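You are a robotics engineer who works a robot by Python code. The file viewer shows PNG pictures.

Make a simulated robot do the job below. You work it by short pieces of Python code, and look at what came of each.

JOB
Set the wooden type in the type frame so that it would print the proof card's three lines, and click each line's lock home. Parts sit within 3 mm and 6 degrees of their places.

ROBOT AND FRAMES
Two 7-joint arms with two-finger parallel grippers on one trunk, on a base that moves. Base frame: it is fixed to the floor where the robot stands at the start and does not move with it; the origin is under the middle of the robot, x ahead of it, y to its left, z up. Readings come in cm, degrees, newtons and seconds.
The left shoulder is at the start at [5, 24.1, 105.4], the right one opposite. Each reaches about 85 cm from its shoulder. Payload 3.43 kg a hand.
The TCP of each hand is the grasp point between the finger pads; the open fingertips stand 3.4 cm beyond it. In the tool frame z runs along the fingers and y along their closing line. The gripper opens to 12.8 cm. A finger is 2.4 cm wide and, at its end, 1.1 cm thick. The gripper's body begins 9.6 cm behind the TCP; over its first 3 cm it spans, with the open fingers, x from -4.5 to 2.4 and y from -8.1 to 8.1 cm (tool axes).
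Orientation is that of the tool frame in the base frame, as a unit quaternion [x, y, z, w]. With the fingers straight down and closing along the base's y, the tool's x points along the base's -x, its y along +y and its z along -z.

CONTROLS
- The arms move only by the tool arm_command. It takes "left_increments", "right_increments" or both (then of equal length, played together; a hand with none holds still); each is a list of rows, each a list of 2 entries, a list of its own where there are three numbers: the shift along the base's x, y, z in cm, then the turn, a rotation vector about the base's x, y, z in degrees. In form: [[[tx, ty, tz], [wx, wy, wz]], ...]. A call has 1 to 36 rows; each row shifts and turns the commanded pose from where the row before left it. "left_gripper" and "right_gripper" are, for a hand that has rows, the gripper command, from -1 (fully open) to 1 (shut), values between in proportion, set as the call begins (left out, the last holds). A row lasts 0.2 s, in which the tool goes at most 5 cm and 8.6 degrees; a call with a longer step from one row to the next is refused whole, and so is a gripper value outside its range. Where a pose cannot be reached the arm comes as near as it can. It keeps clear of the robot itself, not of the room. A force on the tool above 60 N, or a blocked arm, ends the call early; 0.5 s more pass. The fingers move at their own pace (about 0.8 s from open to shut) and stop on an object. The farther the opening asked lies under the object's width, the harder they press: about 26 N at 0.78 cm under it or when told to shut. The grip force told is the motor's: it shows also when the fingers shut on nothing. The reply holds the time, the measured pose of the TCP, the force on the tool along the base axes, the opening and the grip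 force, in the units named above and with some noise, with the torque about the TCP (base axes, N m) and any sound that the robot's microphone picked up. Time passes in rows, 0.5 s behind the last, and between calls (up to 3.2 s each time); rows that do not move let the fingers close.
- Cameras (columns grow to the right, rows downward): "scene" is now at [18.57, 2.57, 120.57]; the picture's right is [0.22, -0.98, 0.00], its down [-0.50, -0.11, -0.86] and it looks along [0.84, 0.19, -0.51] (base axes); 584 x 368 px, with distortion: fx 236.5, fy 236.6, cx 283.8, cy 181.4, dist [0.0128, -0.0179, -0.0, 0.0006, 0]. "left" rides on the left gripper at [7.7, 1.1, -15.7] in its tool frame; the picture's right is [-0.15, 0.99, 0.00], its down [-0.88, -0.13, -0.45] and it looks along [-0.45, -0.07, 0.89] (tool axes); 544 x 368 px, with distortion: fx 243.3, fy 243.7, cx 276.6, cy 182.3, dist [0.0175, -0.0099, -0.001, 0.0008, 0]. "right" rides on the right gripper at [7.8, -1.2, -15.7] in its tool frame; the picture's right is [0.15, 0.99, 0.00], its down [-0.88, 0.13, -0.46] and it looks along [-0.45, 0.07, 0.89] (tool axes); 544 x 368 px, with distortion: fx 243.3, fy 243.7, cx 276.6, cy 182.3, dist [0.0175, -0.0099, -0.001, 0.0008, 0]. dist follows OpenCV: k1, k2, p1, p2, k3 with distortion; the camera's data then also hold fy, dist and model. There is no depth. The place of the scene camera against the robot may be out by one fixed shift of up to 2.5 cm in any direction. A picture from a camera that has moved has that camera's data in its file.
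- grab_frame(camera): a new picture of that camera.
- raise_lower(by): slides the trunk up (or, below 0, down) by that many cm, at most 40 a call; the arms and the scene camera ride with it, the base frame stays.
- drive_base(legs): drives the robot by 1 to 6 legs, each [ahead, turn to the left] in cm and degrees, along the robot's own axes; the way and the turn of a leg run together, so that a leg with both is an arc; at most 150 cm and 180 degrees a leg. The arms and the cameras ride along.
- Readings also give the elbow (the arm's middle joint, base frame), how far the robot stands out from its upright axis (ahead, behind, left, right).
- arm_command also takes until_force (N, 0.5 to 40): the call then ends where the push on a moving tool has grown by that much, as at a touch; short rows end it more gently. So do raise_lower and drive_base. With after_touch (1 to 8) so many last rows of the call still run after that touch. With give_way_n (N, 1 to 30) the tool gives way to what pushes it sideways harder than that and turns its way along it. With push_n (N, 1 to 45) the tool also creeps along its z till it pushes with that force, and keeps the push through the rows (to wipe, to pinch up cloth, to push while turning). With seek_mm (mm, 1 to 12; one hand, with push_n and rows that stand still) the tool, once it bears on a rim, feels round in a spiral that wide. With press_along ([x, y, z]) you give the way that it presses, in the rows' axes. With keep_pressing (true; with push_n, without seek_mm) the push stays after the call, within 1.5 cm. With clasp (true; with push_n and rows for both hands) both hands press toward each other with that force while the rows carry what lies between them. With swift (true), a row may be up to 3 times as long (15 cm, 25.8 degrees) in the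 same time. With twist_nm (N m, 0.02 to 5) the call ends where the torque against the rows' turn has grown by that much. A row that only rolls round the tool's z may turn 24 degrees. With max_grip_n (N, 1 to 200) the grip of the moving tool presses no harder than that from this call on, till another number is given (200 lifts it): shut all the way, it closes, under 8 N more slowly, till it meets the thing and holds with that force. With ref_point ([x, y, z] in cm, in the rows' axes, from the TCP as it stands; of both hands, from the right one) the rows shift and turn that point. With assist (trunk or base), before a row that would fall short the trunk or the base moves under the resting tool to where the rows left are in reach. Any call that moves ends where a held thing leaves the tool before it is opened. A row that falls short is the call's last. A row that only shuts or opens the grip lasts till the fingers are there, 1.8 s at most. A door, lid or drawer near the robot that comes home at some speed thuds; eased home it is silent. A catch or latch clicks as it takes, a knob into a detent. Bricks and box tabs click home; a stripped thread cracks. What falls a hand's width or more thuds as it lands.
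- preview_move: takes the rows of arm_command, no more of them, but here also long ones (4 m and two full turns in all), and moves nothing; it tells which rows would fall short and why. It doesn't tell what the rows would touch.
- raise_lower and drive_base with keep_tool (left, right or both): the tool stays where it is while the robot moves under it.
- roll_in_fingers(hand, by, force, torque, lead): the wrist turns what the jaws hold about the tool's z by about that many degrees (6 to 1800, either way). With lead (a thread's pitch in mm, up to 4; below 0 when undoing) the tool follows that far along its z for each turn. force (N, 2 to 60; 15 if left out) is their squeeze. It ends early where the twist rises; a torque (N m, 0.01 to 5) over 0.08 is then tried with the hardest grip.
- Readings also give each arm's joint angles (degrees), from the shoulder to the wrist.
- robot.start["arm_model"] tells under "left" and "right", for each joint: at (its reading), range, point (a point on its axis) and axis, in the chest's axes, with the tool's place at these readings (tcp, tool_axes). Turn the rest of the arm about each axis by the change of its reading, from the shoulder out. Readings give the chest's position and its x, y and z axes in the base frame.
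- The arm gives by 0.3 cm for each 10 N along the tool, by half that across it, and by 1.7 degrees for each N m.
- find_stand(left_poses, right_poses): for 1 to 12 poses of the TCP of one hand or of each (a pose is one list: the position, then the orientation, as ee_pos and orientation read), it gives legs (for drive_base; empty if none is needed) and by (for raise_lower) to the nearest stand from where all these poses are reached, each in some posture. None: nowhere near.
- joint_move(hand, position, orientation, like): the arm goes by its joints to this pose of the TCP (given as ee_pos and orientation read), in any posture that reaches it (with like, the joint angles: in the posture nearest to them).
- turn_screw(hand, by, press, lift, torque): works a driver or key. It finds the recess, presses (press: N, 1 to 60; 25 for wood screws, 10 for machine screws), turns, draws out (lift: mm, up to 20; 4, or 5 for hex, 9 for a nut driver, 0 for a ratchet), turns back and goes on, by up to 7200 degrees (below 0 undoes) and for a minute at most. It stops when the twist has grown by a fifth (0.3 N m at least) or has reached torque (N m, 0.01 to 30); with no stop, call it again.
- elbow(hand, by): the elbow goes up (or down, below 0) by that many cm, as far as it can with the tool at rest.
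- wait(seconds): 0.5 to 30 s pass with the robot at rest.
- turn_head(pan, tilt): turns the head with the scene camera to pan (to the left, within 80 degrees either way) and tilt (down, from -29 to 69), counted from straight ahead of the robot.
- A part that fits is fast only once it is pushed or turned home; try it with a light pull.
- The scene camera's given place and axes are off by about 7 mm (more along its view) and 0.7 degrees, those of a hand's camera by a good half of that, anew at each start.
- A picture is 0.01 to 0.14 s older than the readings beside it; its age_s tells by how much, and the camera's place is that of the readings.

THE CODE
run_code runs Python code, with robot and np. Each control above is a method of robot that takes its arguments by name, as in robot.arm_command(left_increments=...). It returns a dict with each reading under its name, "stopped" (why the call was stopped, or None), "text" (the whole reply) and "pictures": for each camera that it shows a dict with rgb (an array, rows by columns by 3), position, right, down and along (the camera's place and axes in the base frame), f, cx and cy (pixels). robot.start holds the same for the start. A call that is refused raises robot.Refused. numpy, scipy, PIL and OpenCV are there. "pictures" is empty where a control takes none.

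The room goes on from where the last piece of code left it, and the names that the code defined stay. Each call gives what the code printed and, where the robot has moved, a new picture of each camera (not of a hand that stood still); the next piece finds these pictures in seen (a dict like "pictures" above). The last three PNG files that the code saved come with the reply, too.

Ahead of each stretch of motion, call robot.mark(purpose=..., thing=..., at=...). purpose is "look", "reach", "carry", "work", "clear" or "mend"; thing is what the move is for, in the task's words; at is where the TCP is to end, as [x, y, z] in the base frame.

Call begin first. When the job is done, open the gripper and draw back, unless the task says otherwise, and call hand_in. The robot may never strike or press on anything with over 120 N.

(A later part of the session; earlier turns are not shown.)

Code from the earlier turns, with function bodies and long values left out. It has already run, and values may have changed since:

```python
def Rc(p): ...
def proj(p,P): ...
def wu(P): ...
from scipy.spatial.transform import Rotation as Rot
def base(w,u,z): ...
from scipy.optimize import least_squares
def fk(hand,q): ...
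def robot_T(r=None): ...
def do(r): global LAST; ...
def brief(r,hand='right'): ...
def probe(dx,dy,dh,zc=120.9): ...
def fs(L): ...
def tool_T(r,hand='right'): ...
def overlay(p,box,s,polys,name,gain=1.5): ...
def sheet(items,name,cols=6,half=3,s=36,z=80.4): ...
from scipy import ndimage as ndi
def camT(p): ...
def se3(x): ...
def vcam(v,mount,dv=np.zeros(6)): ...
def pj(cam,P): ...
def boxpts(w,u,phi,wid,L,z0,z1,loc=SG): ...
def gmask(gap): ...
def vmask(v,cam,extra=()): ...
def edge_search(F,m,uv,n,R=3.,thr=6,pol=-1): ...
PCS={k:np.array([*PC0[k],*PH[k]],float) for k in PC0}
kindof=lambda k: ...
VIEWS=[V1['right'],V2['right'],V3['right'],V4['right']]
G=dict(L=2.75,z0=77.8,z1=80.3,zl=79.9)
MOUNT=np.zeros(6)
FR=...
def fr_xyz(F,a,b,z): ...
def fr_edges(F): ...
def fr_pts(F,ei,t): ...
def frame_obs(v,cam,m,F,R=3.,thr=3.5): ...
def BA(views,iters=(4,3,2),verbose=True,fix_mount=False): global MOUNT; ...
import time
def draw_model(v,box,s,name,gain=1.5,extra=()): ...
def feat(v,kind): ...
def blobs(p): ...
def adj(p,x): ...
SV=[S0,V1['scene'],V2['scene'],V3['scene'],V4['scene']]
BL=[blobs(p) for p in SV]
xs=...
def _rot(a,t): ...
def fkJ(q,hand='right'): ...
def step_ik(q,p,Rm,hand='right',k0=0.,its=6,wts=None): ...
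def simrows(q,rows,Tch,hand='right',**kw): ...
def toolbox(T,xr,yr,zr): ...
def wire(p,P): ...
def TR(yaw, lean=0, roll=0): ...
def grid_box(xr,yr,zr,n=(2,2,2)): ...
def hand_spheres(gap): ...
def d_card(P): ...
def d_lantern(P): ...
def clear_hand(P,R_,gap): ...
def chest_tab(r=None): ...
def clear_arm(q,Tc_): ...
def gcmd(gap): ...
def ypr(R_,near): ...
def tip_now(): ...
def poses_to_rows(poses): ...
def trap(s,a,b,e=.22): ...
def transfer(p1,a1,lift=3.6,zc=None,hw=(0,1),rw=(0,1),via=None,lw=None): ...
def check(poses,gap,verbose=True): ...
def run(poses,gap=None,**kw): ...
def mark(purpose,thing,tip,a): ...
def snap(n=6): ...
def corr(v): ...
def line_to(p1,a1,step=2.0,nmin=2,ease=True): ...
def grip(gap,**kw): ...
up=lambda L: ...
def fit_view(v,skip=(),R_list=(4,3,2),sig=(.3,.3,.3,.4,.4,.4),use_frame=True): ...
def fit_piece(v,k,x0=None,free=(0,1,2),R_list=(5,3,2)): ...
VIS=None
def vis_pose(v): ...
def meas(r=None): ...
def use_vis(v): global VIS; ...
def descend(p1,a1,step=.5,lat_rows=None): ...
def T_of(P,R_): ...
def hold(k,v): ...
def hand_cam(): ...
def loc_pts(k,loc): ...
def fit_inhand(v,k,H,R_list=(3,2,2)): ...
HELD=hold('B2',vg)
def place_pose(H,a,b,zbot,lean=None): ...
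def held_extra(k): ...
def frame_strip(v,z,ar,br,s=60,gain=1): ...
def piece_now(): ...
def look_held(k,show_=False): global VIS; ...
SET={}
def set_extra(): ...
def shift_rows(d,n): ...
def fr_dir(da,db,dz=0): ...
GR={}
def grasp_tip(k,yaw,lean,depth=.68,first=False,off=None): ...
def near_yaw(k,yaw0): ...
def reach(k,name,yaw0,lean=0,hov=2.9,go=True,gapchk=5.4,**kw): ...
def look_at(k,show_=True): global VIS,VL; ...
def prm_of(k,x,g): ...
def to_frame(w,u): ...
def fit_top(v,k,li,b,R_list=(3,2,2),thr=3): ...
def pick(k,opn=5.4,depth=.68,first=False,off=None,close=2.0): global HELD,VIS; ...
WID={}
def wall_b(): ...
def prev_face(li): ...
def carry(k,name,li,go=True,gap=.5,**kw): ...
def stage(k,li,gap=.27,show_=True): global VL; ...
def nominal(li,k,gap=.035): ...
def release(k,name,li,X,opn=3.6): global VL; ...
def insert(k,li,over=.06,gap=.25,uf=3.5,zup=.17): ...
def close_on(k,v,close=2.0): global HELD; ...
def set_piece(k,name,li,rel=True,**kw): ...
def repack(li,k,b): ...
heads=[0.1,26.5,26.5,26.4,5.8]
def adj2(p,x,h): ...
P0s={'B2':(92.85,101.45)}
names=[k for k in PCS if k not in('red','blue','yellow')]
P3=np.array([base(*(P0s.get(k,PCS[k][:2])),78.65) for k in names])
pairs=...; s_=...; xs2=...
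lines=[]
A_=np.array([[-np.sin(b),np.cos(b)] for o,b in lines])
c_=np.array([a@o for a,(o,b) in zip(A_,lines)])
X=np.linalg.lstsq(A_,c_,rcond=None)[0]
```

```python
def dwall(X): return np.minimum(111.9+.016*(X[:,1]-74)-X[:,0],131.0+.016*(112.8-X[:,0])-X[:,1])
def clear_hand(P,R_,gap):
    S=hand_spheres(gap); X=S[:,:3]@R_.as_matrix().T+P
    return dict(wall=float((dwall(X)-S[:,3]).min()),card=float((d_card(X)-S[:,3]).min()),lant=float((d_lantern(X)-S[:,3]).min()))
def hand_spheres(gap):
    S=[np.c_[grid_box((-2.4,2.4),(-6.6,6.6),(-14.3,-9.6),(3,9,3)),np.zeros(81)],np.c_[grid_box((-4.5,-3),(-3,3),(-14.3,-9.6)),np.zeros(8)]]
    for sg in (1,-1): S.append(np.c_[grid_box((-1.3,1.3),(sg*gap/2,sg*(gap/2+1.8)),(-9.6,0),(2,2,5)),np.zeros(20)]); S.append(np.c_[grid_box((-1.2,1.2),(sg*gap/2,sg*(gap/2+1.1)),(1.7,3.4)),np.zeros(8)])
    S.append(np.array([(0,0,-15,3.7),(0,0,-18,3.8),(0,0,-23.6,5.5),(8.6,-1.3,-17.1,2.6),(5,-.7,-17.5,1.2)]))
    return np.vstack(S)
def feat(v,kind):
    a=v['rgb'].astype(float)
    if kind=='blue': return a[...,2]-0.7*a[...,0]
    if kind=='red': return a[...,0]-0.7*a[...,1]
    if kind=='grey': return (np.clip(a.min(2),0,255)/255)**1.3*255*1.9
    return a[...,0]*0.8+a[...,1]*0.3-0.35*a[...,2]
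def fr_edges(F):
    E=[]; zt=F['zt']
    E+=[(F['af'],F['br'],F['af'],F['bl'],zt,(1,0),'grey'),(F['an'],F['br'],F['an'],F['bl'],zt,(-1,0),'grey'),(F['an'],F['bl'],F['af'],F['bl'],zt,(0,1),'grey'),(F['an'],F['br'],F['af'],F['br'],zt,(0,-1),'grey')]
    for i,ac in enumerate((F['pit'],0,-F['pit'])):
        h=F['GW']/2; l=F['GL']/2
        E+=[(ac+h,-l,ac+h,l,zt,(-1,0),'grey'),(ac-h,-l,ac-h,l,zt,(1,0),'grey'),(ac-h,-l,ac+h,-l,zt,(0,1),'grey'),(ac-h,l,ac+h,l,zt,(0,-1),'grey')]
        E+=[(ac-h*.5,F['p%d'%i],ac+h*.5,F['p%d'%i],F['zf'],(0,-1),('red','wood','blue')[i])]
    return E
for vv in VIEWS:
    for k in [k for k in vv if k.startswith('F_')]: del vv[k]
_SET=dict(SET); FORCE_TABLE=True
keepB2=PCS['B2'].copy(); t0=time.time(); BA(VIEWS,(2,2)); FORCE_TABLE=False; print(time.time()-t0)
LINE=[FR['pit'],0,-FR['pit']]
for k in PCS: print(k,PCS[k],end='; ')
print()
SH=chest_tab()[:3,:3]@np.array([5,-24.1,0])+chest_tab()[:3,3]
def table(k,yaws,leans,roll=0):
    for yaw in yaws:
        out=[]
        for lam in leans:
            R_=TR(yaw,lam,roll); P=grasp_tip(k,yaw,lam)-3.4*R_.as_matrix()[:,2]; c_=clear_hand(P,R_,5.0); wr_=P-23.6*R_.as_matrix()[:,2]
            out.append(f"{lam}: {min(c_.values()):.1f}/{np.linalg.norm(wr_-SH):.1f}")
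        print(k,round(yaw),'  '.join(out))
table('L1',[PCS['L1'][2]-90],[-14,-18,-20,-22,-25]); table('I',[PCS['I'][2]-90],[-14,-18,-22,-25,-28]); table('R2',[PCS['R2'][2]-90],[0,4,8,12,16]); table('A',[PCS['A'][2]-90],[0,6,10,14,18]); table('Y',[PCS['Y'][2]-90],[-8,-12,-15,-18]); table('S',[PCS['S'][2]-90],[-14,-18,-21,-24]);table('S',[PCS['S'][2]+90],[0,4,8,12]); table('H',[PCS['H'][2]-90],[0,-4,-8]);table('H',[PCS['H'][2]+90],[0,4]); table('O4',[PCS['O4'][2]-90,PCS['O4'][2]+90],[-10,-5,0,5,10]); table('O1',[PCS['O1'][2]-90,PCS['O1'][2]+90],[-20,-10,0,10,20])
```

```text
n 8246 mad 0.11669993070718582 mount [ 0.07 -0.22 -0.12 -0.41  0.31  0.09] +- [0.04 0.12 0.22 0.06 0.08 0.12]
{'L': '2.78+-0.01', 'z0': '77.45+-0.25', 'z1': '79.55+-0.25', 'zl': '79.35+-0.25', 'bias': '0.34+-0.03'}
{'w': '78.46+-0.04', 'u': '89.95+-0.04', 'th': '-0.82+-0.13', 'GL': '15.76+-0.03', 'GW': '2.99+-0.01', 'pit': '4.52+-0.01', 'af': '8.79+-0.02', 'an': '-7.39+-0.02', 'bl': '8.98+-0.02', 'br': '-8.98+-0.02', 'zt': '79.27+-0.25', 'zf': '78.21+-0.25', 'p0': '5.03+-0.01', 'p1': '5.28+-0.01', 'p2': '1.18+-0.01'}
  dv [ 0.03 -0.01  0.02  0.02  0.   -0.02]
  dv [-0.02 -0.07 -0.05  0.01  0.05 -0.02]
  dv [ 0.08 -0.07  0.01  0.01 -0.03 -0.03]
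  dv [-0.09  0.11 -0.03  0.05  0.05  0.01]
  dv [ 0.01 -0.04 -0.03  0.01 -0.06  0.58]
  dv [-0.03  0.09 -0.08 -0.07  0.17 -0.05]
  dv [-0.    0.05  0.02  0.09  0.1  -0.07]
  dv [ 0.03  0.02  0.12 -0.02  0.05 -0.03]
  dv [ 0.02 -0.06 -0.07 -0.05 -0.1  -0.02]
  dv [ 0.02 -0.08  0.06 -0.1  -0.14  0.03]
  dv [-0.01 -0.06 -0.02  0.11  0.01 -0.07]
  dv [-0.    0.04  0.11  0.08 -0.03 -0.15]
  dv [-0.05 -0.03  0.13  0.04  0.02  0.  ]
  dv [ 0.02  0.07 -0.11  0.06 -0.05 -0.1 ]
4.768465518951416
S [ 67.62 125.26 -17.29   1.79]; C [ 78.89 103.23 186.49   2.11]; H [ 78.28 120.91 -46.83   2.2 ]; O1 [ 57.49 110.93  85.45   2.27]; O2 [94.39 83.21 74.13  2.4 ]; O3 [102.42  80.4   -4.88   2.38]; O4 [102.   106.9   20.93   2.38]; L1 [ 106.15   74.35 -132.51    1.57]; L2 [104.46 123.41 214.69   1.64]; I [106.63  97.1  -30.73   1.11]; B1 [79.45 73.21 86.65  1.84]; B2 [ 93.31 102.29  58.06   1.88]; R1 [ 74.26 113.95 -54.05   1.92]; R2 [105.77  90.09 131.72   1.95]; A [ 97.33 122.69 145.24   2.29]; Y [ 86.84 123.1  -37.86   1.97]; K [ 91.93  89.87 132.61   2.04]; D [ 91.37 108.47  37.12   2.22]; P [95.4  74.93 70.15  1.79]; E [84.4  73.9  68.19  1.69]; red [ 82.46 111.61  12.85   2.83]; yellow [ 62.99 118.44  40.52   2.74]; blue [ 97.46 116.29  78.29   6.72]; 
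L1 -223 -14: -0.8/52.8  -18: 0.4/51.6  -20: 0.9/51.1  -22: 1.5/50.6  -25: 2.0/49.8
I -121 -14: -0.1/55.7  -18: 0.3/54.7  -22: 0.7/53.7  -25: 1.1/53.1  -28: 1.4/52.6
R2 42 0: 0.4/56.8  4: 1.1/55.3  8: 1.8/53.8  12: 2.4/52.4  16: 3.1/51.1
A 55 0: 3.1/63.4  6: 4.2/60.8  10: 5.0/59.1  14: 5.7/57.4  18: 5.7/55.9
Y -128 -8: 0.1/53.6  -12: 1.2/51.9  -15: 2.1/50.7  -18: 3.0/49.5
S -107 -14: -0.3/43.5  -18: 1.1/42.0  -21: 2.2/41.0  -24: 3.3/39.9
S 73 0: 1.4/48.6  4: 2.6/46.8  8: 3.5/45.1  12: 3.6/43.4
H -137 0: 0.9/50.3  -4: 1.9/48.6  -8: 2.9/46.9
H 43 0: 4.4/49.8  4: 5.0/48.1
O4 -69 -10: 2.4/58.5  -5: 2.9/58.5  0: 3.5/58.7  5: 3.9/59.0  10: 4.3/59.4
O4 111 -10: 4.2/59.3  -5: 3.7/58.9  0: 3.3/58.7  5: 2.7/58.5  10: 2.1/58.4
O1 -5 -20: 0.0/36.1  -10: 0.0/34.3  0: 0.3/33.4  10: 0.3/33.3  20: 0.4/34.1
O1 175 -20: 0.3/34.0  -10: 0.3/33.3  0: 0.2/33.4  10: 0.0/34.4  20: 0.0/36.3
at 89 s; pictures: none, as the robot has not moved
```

```python
def descend(p1,a1,step=.5,lat_rows=None,axis=None):
    p0,a0=tip_now(); p1=np.array(p1,float); a1=np.array(list(a1)+[0]*(3-len(a1)),float)
    ax=np.array([0,0,-1.]) if axis is None else np.array(axis)/abs(axis[2]); Dv=ax*(p0[2]-p1[2]); res=p1-p0-Dv
    N=int(np.ceil(np.linalg.norm(p1-p0)/step))+1; vv=np.ones(N); vv[0]=vv[-1]=.5; h=np.cumsum(vv)/vv.sum()
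    hx=np.clip(h/.55,0,1) if lat_rows is None else np.clip(np.arange(1,N+1)/lat_rows,0,1)
    return [(p0+Dv*h[i]+res*hx[i],a0+(a1-a0)*hx[i]) for i in range(N)]
def transfer(p1,a1,lift=3.6,zc=None,hw=(0,1),rw=(0,1),via=None,lw=None,back=(0,0),nlift=2,vmax=3.6):
    p0,a0=tip_now(); p1=np.array(p1,float); a1=np.array(list(a1)+[0]*(3-len(a1)),float); pre=[]
    if lift:
        dl=np.array([back[0],back[1],lift]); fr={2:(.3,1),3:(.17,.52,1),4:(.1,.33,.64,1)}[nlift]; pre=[(p0+dl*f,a0) for f in fr]; p0=p0+dl
    bump=0 if zc is None else max(0,zc-(p0[2]+p1[2])/2)
    for N in range(3,37-len(pre)):
        s=np.arange(1,N+1)/N; h=trap(s,*hw,e=.35)[:,None]; r=trap(s,*rw,e=.12)[:,None]
        xy=p0+(p1-p0)*h
        if via is not None: xy[:,:2]+=4*h*(1-h)*(np.array(via)-(p0+p1)[:2]/2)
        xy[:,2]=p0[2]+(p1[2]-p0[2])*trap(s,0,1,.4)+bump*np.sin(np.pi*s)**.8
        A=a0+(a1-a0)*r
        if lw is not None: A[:,1:]=a0[1:]+(a1-a0)[1:]*trap(s,*lw,e=.3)[:,None]
        poses=pre+list(zip(xy,A)); rows=np.array(poses_to_rows(poses))
        if np.linalg.norm(rows[:,0],axis=1).max()<vmax and np.linalg.norm(rows[:,1],axis=1).max()<8.5: break
    return poses
def reach(k,name,yaw0,lean=0,hov=2.9,go=True,gapchk=5.4,off=None,away=(0,0),roll=0,**kw):
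    yaw=near_yaw(k,yaw0); GR[k]=(yaw,lean,roll); tip=grasp_tip(k,yaw,lean,off=off); R_=TR(yaw,lean,roll); zt_=R_.as_matrix()[:,2]
    hv=tip+zt_*hov/zt_[2]+np.array([*away,0])
    kw.setdefault('zc',85); kw.setdefault('hw',(0,.9)); kw.setdefault('rw',(0,.92))
    poses=transfer(hv,[yaw,lean,roll],**kw); ok,mins,pv=check(poses,gapchk)
    if len(poses)<36 and ok: ok,mins,pv=check(poses+[(tip,np.array([yaw,lean,roll]))],gapchk,False); print('  at grip',mins['wall'],mins['card'],pv)
    if not(ok and go): return False
    mark('reach',name,tip,[yaw,lean,roll]); r=run(poses)
    return look_at(k)
def pick(k,opn=5.4,depth=.68,first=False,off=None,close=2.0,doclose=True,dz=0):
    global HELD,VIS,VL
    yaw=near_yaw(k,GR[k][0]); lean=GR[k][1]; roll=GR[k][2]; tip=grasp_tip(k,yaw,lean,depth,first,off)+[0,0,dz]
    poses=descend(tip,[yaw,lean,roll],axis=TR(yaw,lean,roll).as_matrix()[:,2]); ok,mins,pv=check(poses,opn,False)
    if not ok: print(mins,pv); return False
    r=run(poses,opn,until_force=4)
    if r['stopped']: return False
    v=snap(); v['extra']=set_extra(); fv=fit_view(v,skip=(k,)); use_vis(v); x,e=fit_piece(v,k,free=(0,1,2,3),R_list=(3,2,2)); print('fit',fv,'| piece',x,e,'| want tip',tip)
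    draw_model(v,(200,110,350,230),5,'a.png',2); VL=v
    t,a=tip_now()
    if x is None or np.linalg.norm((t-tip)[:2])>.45 or abs(t[2]-tip[2])>.3 or np.abs(x-PCS[k])[:2].max()>.25: print('!! not gripping yet'); return False
    v['sig']=np.array([.1,.1,.1,.25,.25,.25]); VIEWS.append(v); PCS[k][:3]=(x[:3]+PCS[k][:3])/2; WID.setdefault(k,[]).append(x[3])
    return close_on(k,v,close) if doclose else True
v=snap(); v['extra']=set_extra(); print(fit_view(v)); use_vis(v)
reach('L1','type L',-222,-22,off=-.2,lw=(.1,.75),hw=(0,1),rw=(0,.85),away=(-.4,0))
```

```text
(array([ 0.06,  0.14, -0.14, -0.11,  0.19, -0.07]), 262, 0.2)
tip read [74.1  90.38 80.24] [-91.15  -0.24  -0.65] seen [73.93 90.35 80.21] [-91.22  -0.1   -0.7 ]
24 rows {'wall': (3.2, 23), 'card': (3.0, 0), 'lant': (8.0, 23), 'awall': (8.9, 23), 'acard': (9.5, 0), 'alant': (3.2, 23), '-err': (-0.0, 23)} q_end [  74.   92.  -98.   84. -111.   67.   97.] elbow [ 76.81  63.77 119.57] | every row is in reach
  at grip (1.9, 24) (3.0, 0) every row is in reach
stop: None | tip [105.09  74.96  82.62] ang [-222.5   -22.02   -0.03] | elbow [ 76.69  64.36 120.43] | q [  70.   91.  -95.   83. -110.   66.   98.] | gap 3.6 gf 0.0 | F [-0.12  0.77  0.1 ] | chest z 120.95
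tip read [105.09  74.96  82.62] [-222.5   -22.02   -0.03] seen [104.98  75.04  82.49] [-222.34  -21.86    0.12]
fit None | piece L1 [ 106.23   74.31 -132.52    1.69] (47, 0.04) was [ 106.15   74.35 -132.51    1.57]
at 94 s; pictures: scene, right, a.png
```

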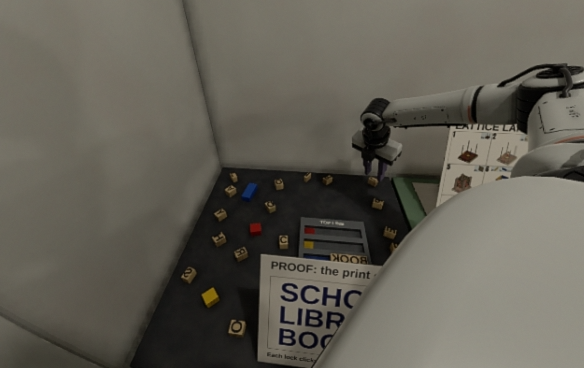

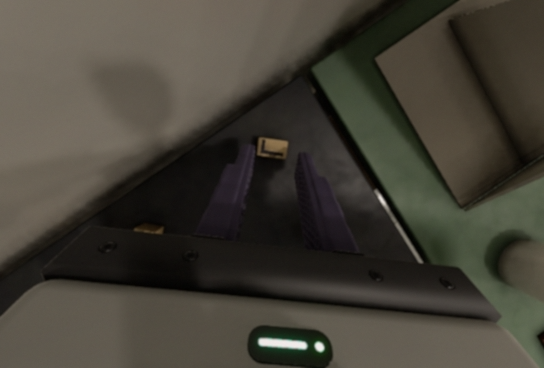

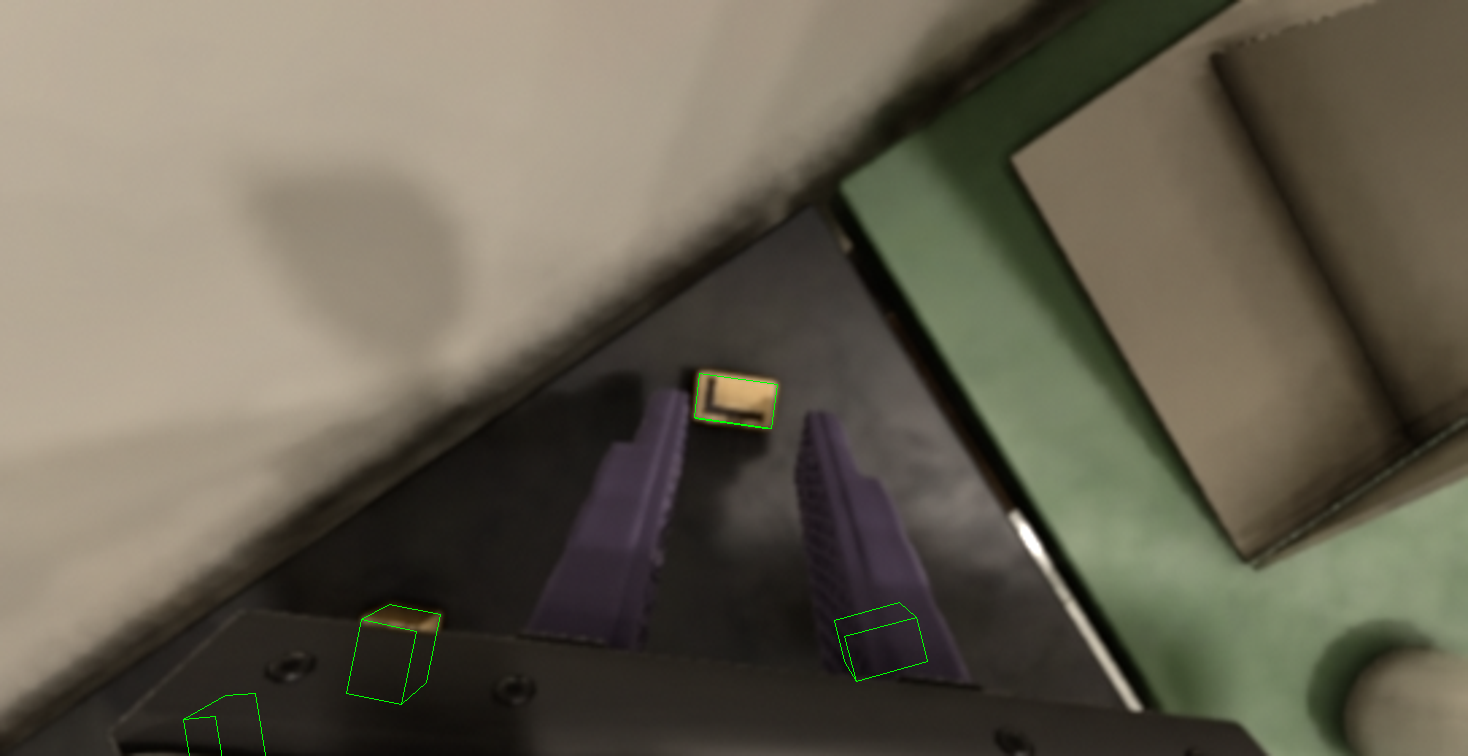

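```python
PCS['L1']=np.array([106.22,74.31,-132.5,1.62])
print(pick('L1',opn=5.0,off=-.2))
```

```text
stop: None | tip [106.45  74.11  79.68] ang [-222.48  -22.1     0.06] | elbow [ 77.72  65.83 119.38] | q [  67.   88.  -97.   76. -108.   60.   96.] | gap 4.99 gf 0.1 | F [0.6  0.53 0.5 ] | chest z 120.95
tip read [106.45  74.11  79.68] [-222.48  -22.1     0.06] seen [106.26  74.05  79.59] [-222.32  -21.85    0.09]
fit None | piece [ 106.09   74.21 -132.29    1.7 ] (69, 0.11) | want tip [106.37  74.17  79.62]
grip: stop None tip [106.46  74.11  79.66] [-222.48  -22.1     0.06] gap 2.69 gf 25.6 F [-0.12 -0.43 -0.3 ]
    left_mean force : [-0.14, -0.12, 0.08]
    right_mean force : [0.03, -0.14, -0.14]
tip read [106.46  74.11  79.66] [-222.48  -22.1     0.06] seen [106.27  74.04  79.58] [-222.33  -21.85    0.1 ]
held [-1.01  0.    5.29] inhand [0.04 0.03] {'L': (16, -0.25), 'R': (15, 0.56), 'near': (28, -0.54), 'far': (24, -1.55)}
True
at 97 s; pictures: scene, right, a.png, b.png
```

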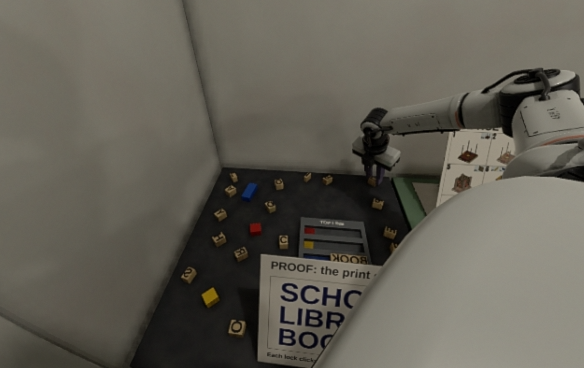

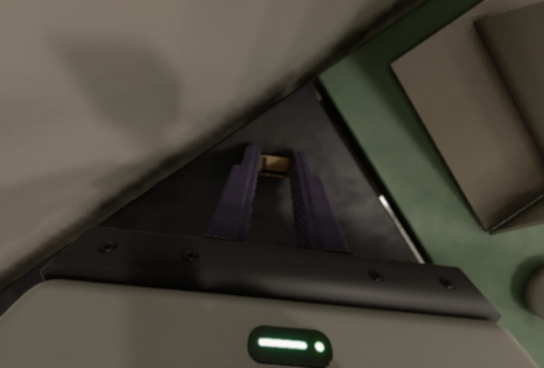

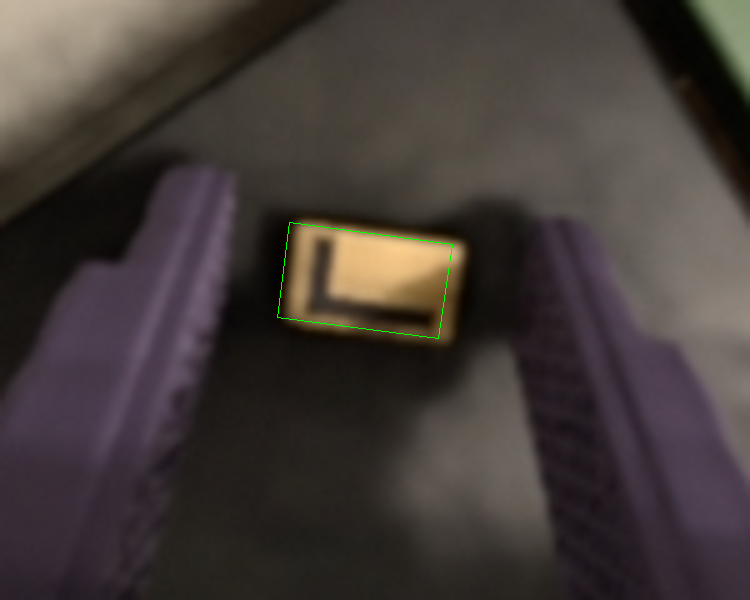

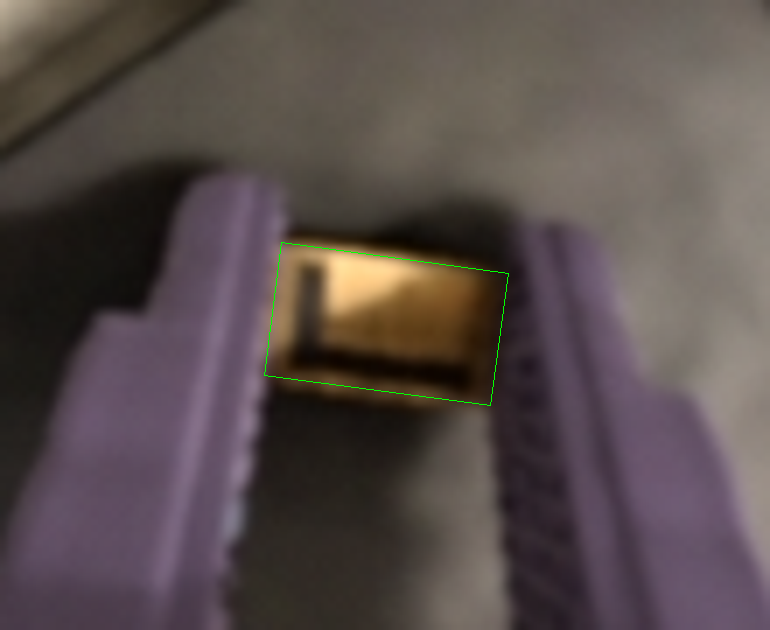

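```python
PCS['L1'][3]=PCS['L2'][3]=1.68
def back_vec(lift=3.6):
    z=meas()[1].as_matrix()[:,2]; return tuple(z[:2]/z[2]*lift)
ok=carry('L1','type L',1,back=back_vec(),nlift=3,hw=(0,.85),rw=(0.08,.9))
if ok: print(stage('L1',1))
```

```text
25 rows {'wall': (2.1, 0), 'card': (6.5, 18), 'lant': (4.8, 24), 'awall': (7.6, 0), 'acard': (11.7, 18), 'alant': (3.1, 24), '-err': (-0.0, 24)} q_end [ 50. 120. -98. 126. -77.  26. -46.] elbow [ 67.44  56.42 129.71] | every row is in reach
stop: None | tip [78.63 83.74 82.64] ang [-91.21 -22.26  -0.07] | elbow [ 66.63  55.57 128.76] | q [  54.  121. -100.  126.  -78.   28.  -45.] | gap 2.69 gf 25.5 | F [-0.77 -0.12  0.  ] | chest z 120.67
fit (array([-0.04,  0.07,  0.01, -0.21,  0.08,  0.05]), 291, 0.14) inhand [-0.01 -0.03] {'L': (7, 0.41), 'R': (16, -0.26), 'near': (29, -0.46), 'far': (18, -0.92)} 
  piece a,b,zbot [ 0.18 -6.61 80.51] rot [ 0.05  0.2  -0.26]
stop: None | tip [78.23 83.8  81.79] ang [-90.49 -22.39   0.38] | elbow [ 67.04  56.14 128.72] | q [  53.  120. -101.  126.  -80.   25.  -45.] | gap 2.69 gf 25.9 | F [ 0.37 -0.33 -0.7 ] | chest z 120.67
fit (array([-0.  , -0.04, -0.  , -0.17,  0.08, -0.09]), 269, 0.11) inhand [-0.   -0.03] {'L': (6, 0.57), 'R': (16, -0.29), 'near': (29, -0.48), 'far': (23, -1.08)} 
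  piece a,b,zbot [-0.03 -6.6  79.58] rot [ 0.24 -0.34  0.21]
True
at 104 s; pictures: scene, right, a.png
```

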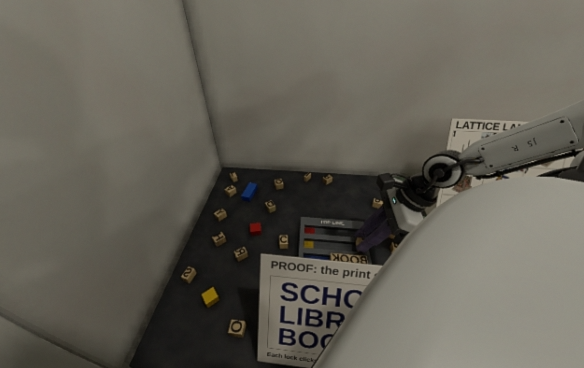

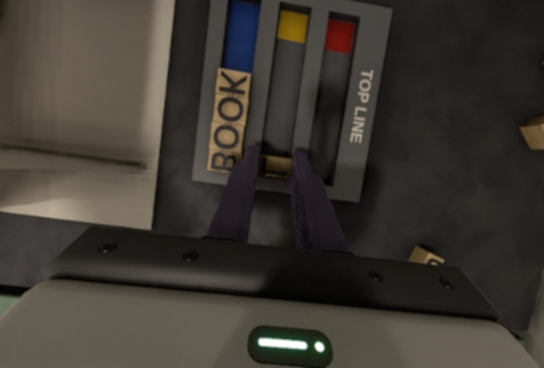

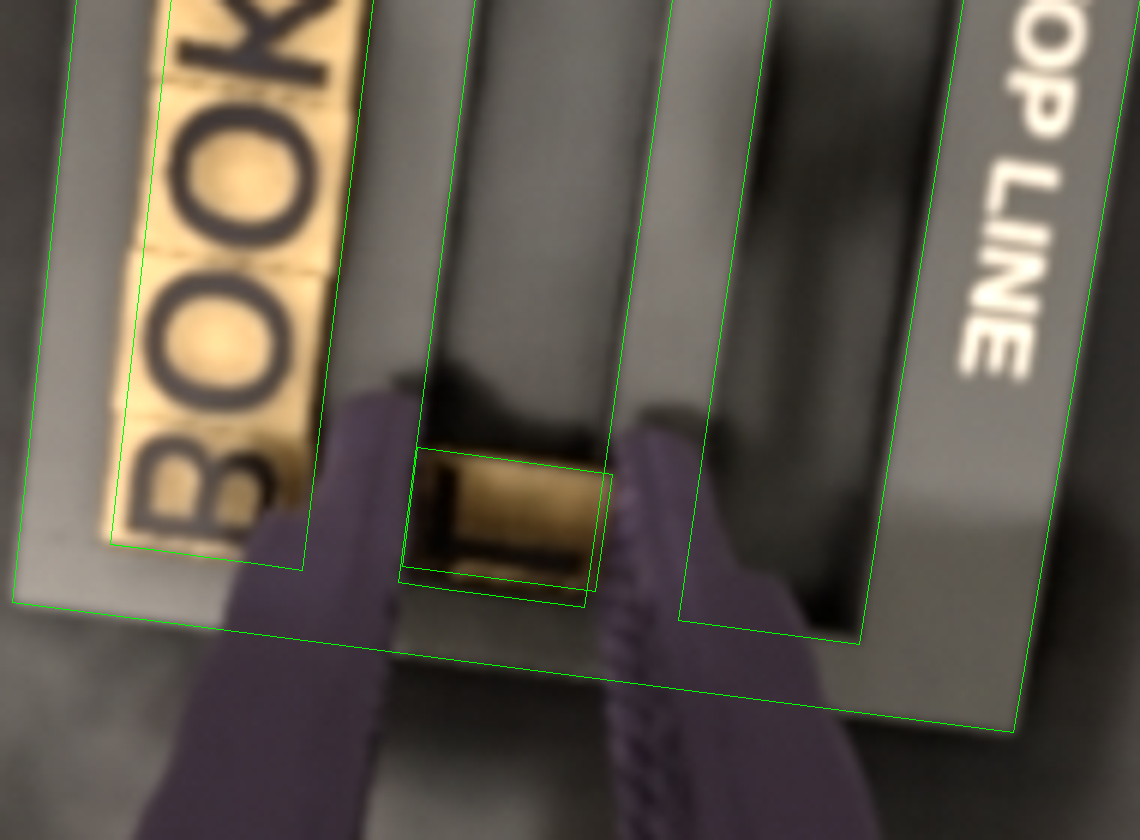

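```python
def finish(k,name,li,**kw):
    X=insert(k,li,**kw)
    if X[2]<FR['zf']+.33 and abs(X[1]-nominal(li,k))<.22:
        repack(li,k,X[1]); release(k,name,li,X); return True
    print('!! not released'); look_held(k,True); return False
finish('L1','type L',1)
```

```text
rows 10 slide from row 8 b -6.66 -> -7.05
stop: None | tip [78.54 83.4  80.67] ang [-91.11 -22.04  -0.13] | elbow [ 67.87  56.11 128.52] | q [  52.  118. -103.  124.  -80.   24.  -45.] | gap 2.69 gf 25.5 | F [-0.28  2.25 -1.4 ] | chest z 120.67
fit (array([-0.13, -0.11, -0.06, -0.13, -0.05, -0.04]), 196, 0.09) inhand [ 0.01 -0.03] {'L': (6, 0.48), 'R': (16, -0.29), 'near': (29, -0.46), 'far': (22, -1.02)} 
  piece a,b,zbot [-0.   -6.99 78.37] rot [-0.05 -0.03 -0.2 ]
  nominal -6.99
grip: stop None tip [78.46 83.24 80.63] [-91.1  -22.15  -0.08] gap 3.6 gf 0.0 F [-0.29  0.12 -0.5 ]
    left_mean force : [0.02, 0.11, 0.14]
    right_mean force : [0.59, 0.96, -0.19]
tip read [78.46 83.24 80.63] [-91.1  -22.15  -0.08] seen [78.36 83.06 80.5 ] [-91.11 -21.88  -0.05]
at 107 s; pictures: scene, right, a.png
```

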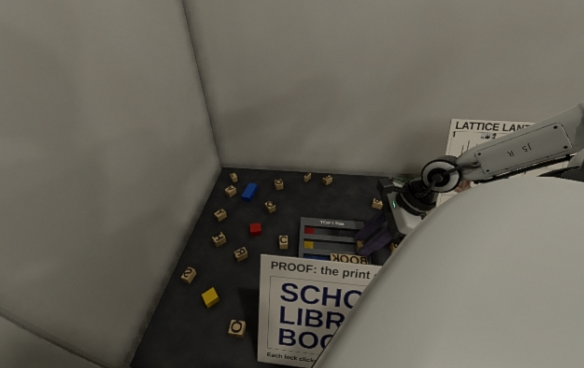

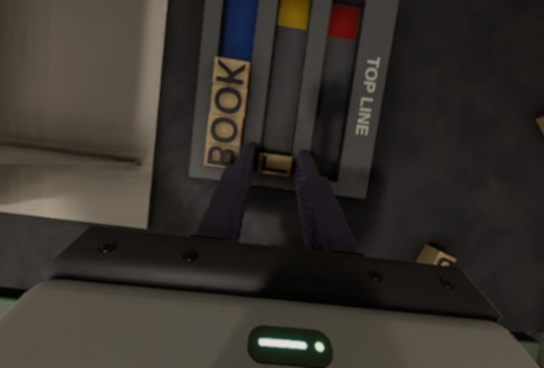

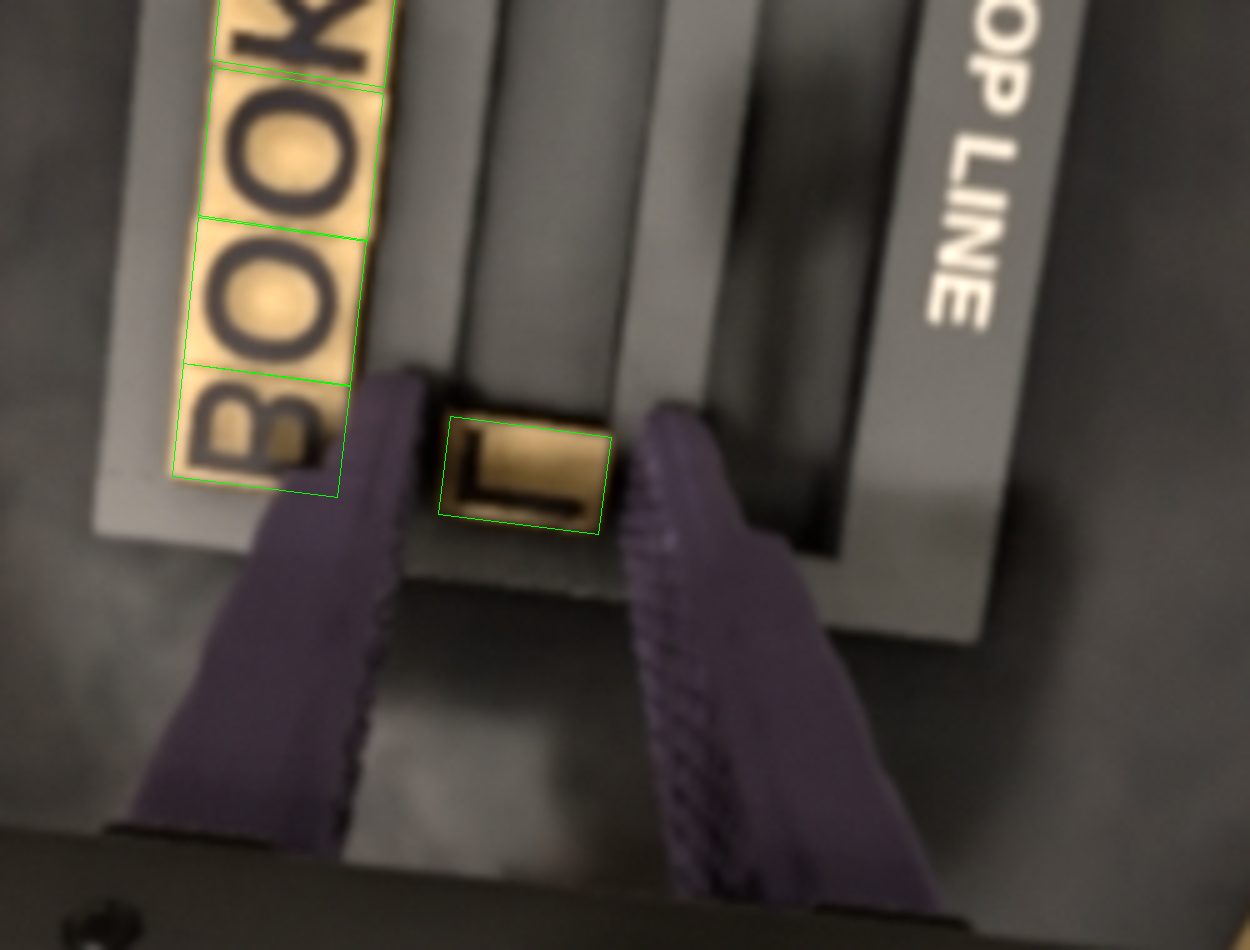

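```python
SET['L1']=(1,-6.95)
for ro in (-4,4): table('I',[PCS['I'][2]-90],[-20,-22,-24],ro)
best=max((-4,4),key=lambda ro:clear_hand(grasp_tip('I',-120.7,-22)-3.4*TR(-120.7,-22,ro).as_matrix()[:,2],TR(-120.7,-22,ro),5)['wall']); print(best)
reach('I','type I',-121,-22,off=-.9,roll=best,hw=(0,1),away=(-.5,0),gapchk=5.0)
```

```text
I -121 -20: -0.3/55.6  -22: -0.1/55.2  -24: 0.1/54.8
I -121 -20: 1.4/52.9  -22: 1.5/52.4  -24: 1.5/52.0
4
16 rows {'wall': (2.8, 15), 'card': (7.1, 0), 'lant': (4.2, 0), 'awall': (7.4, 15), 'acard': (11.7, 0), 'alant': (2.2, 0), '-err': (-0.0, 15)} q_end [ 57.  80. -76.  76. -92.  49.  -8.] elbow [ 79.34  68.89 117.3 ] | every row is in reach
  at grip (1.6, 16) (7.1, 0) every row is in reach
stop: None | tip [105.83  97.15  82.73] ang [-120.59  -21.76    3.86] | elbow [ 79.4   68.91 117.06] | q [ 55.  79. -72.  76. -92.  50.  -8.] | gap 3.6 gf 0.1 | F [0.91 0.13 0.1 ] | chest z 120.87
tip read [105.83  97.15  82.73] [-120.59  -21.76    3.86] seen [105.71  97.02  82.64] [-120.7   -21.74    3.87]
fit (array([-0.06, -0.16,  0.03,  0.08, -0.02, -0.05]), 286, 0.17) | piece I [106.62  97.1  -32.19   1.14] (46, 0.07) was [106.63  97.1  -30.73   1.11]
at 111 s; pictures: scene, right, a.png
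```

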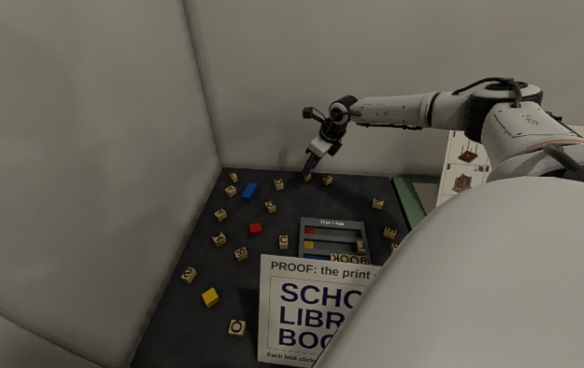

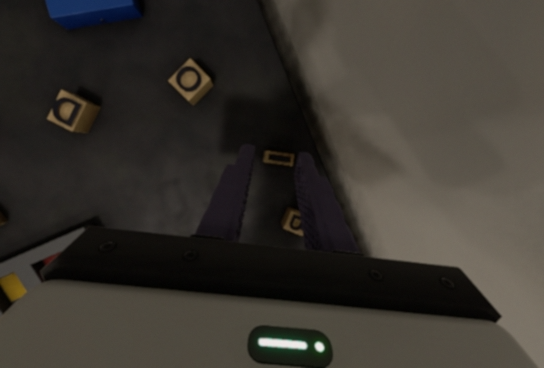

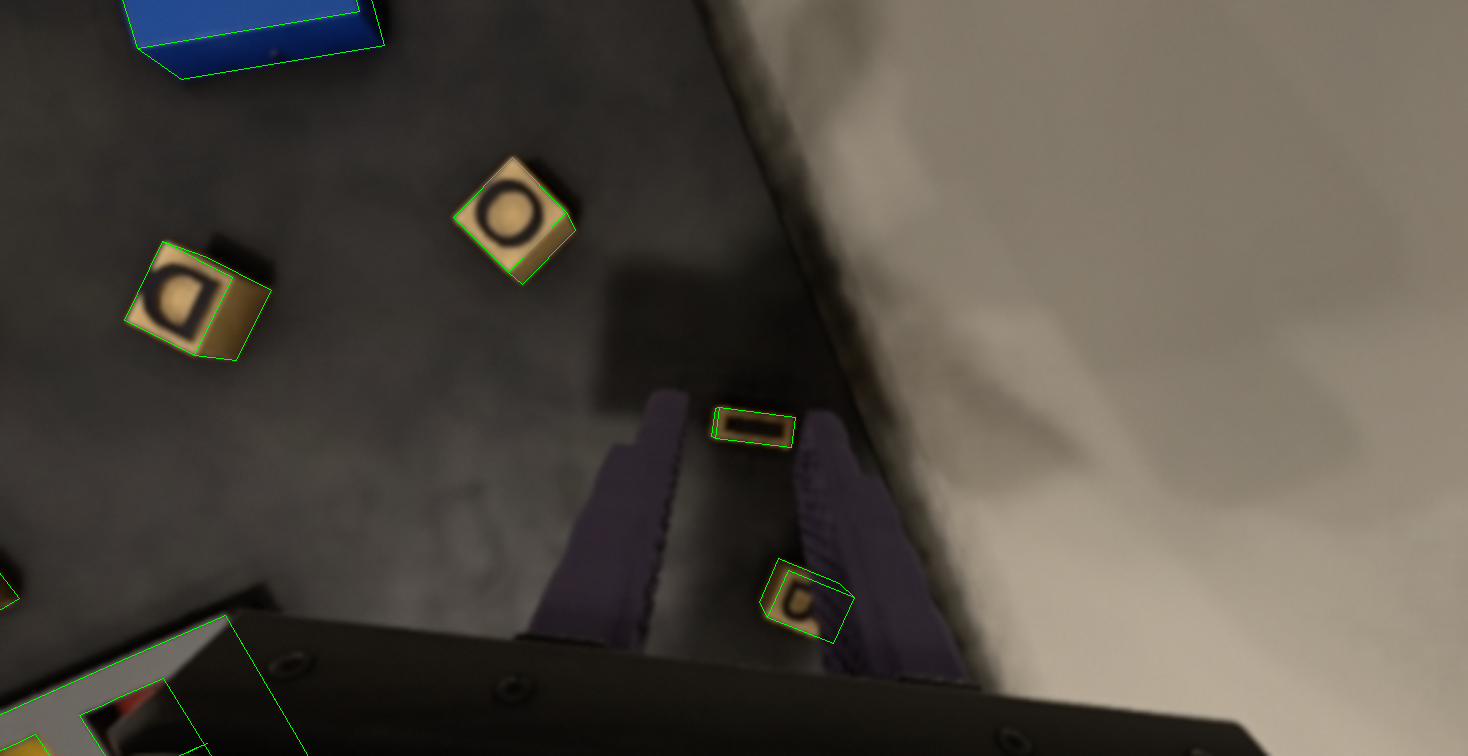

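```python
PCS['I'][3]=1.15
print(pick('I',opn=4.8,off=-.88,depth=.76))
```

```text
stop: None | tip [107.29  97.91  79.58] ang [-121.54  -22.09    4.29] | elbow [ 80.22  71.22 115.67] | q [ 58.  75. -79.  69. -91.  46. -10.] | gap 4.79 gf 0.0 | F [1.04 0.42 0.4 ] | chest z 120.55
tip read [107.29  97.91  79.58] [-121.54  -22.09    4.29] seen [107.18  97.73  79.49] [-121.56  -22.4     4.54]
fit (array([-0.18, -0.15,  0.01,  0.36, -0.35, -0.19]), 197, 0.23) | piece [106.59  97.05 -31.98   1.13] (56, 0.12) | want tip [107.08  97.85  79.54]
grip: stop None tip [107.2   97.84  79.54] [-121.46  -22.22    4.09] gap 2.74 gf 19.6 F [ 0.11  0.57 -0.7 ]
    left_mean force : [-0.25, -0.25, -0.02]
    right_mean force : [0.14, -0.1, 0.15]
tip read [107.2   97.84  79.54] [-121.46  -22.22    4.09] seen [107.13  97.8   79.42] [-121.64  -22.73    4.31]
held [-1.59  0.    4.86] inhand [-0.04  0.02] {'L': (10, -0.26), 'R': (10, -0.2), 'near': (26, -0.7), 'far': (29, -0.46)}
True
at 113 s; pictures: scene, right, a.png, b.png
```

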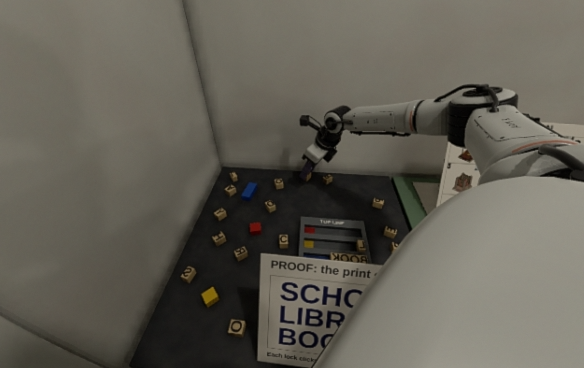

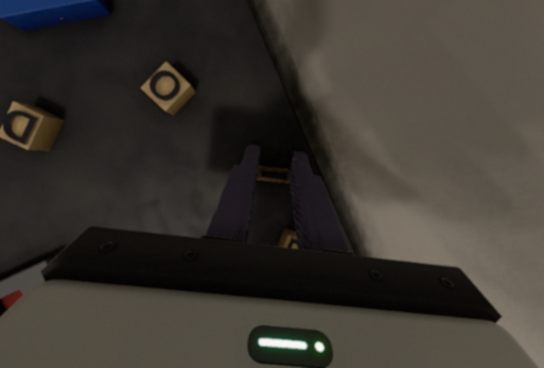

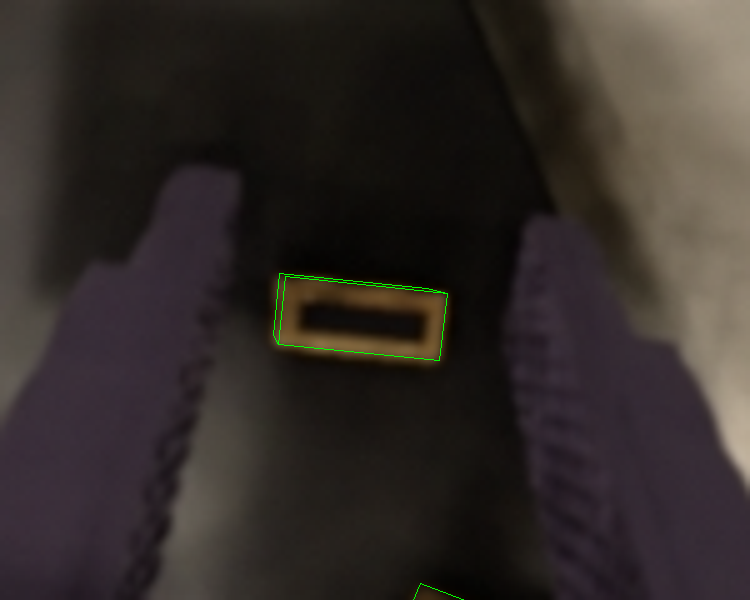

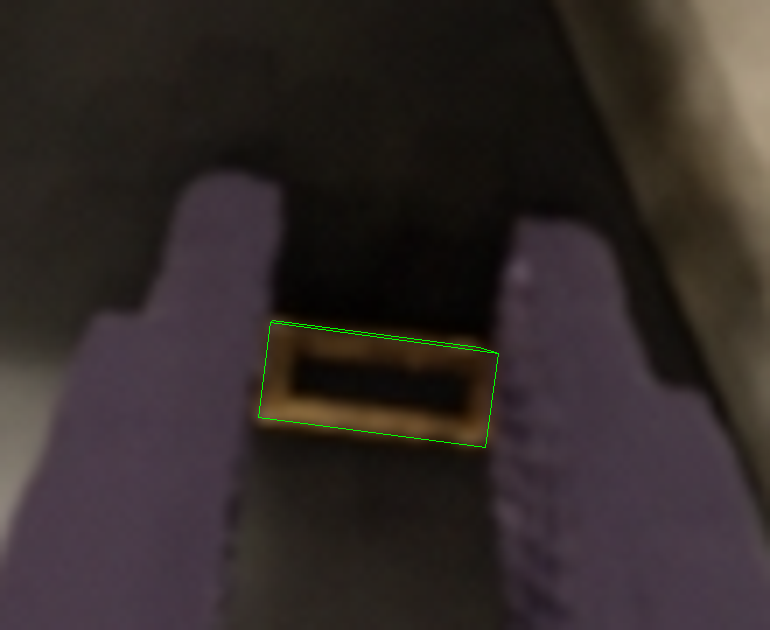

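```python
HELD[0,3]-=.03
ok=carry('I','type I',1,back=back_vec(),nlift=3,hw=(0,.85),rw=(0.05,.88))
if ok: print(stage('I',1))
```

```text
18 rows {'wall': (2.0, 0), 'card': (7.8, 17), 'lant': (6.5, 15), 'awall': (6.4, 0), 'acard': (12.2, 17), 'alant': (3.6, 1), '-err': (-0.0, 17)} q_end [ 54. 118. -98. 127. -84.  29. -37.] elbow [ 68.02  56.17 127.87] | every row is in reach
stop: None | tip [78.43 86.05 82.65] ang [-90.89 -22.37  -0.33] | elbow [ 68.42  56.6  128.74] | q [ 50. 118. -95. 127. -82.  26. -38.] | gap 2.74 gf 25.6 | F [ 0.14  0.01 -0.3 ] | chest z 120.55
fit (array([-0.03,  0.14,  0.02, -0.25,  0.09,  0.04]), 296, 0.14) inhand [0.04 0.  ] {'L': (9, 0.19), 'R': (10, -0.11), 'near': (26, -0.54), 'far': (29, -0.46)} 
  piece a,b,zbot [-0.03 -5.05 80.54] rot [-0.71  0.36  0.13]
stop: None | tip [78.49 85.71 81.51] ang [-90.65 -22.84   0.14] | elbow [ 68.59  56.82 128.21] | q [ 49. 117. -97. 126. -83.  24. -38.] | gap 2.74 gf 25.9 | F [-0.13 -0.15  0.5 ] | chest z 120.55
fit (array([-0.12,  0.03,  0.02, -0.32,  0.06, -0.01]), 288, 0.12) inhand [0.04 0.01] {'L': (10, 0.12), 'R': (10, -0.04), 'near': (26, -0.44), 'far': (23, -0.35)} 
  piece a,b,zbot [ 0.11 -5.24 79.61] rot [-0.22 -0.16  0.12]
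True
at 119 s; pictures: scene, right, a.png
```

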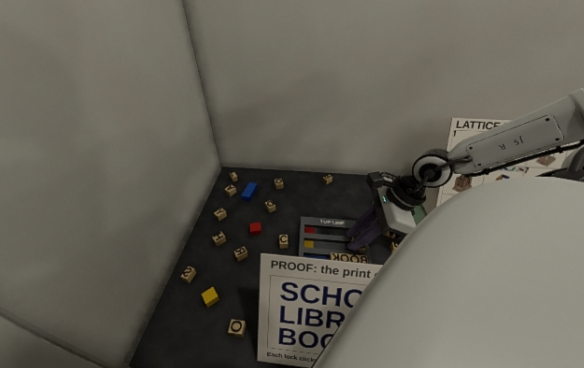

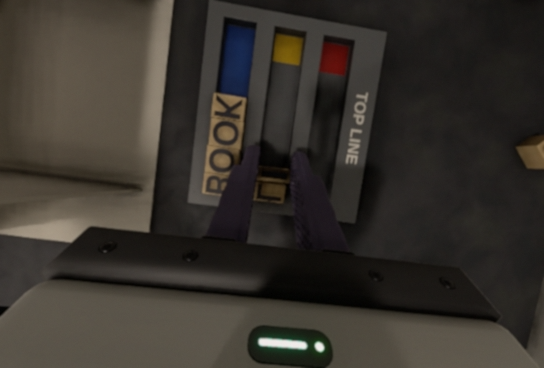

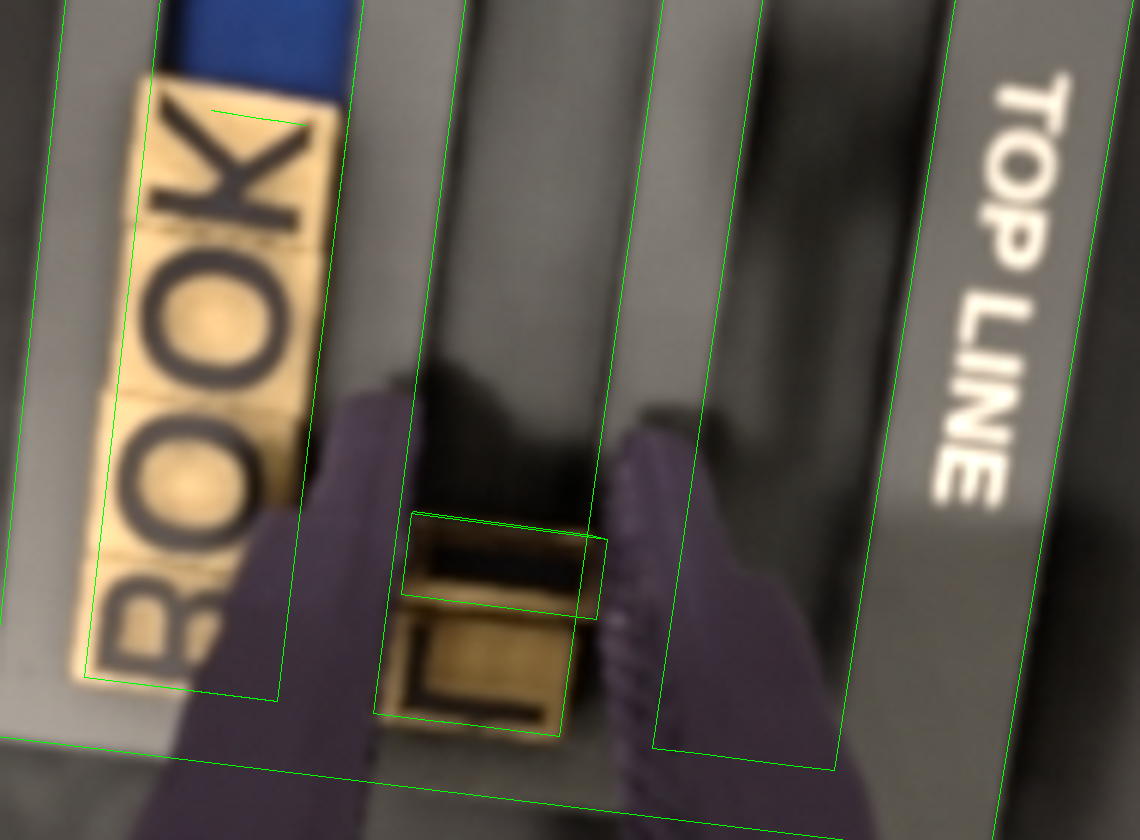

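```python
finish('I','type I',1,over=.03)
```

```text
rows 11 slide from row 9 b -5.24 -> -5.57
stop: None | tip [78.47 85.43 80.5 ] ang [-90.51 -23.51   0.41] | elbow [ 69.19  56.94 127.75] | q [  52.  115. -102.  124.  -84.   22.  -40.] | gap 2.74 gf 25.8 | F [1.6  0.45 2.2 ] | chest z 120.93
fit (array([ 0.05, -0.06,  0.01, -0.11,  0.14, -0.08]), 248, 0.11) inhand [0.04 0.  ] {'L': (9, -0.05), 'R': (10, -0.24), 'near': (17, -0.3), 'far': (0, None)} 
  piece a,b,zbot [ 0.04 -5.58 78.31] rot [ 0.48 -0.2  -0.01]
  nominal -5.54
grip: stop None tip [78.32 85.37 80.46] [-90.79 -23.34  -0.21] gap 3.6 gf 0.0 F [-2.09 -0.55  3.6 ]
    left_mean force : [0.32, 0.17, 0.24]
    right_mean force : [1.26, -0.85, 1.51]
tip read [78.32 85.37 80.46] [-90.79 -23.34  -0.21] seen [78.26 85.2  80.29] [-90.91 -23.18  -0.13]
at 122 s; pictures: scene, right, a.png
```

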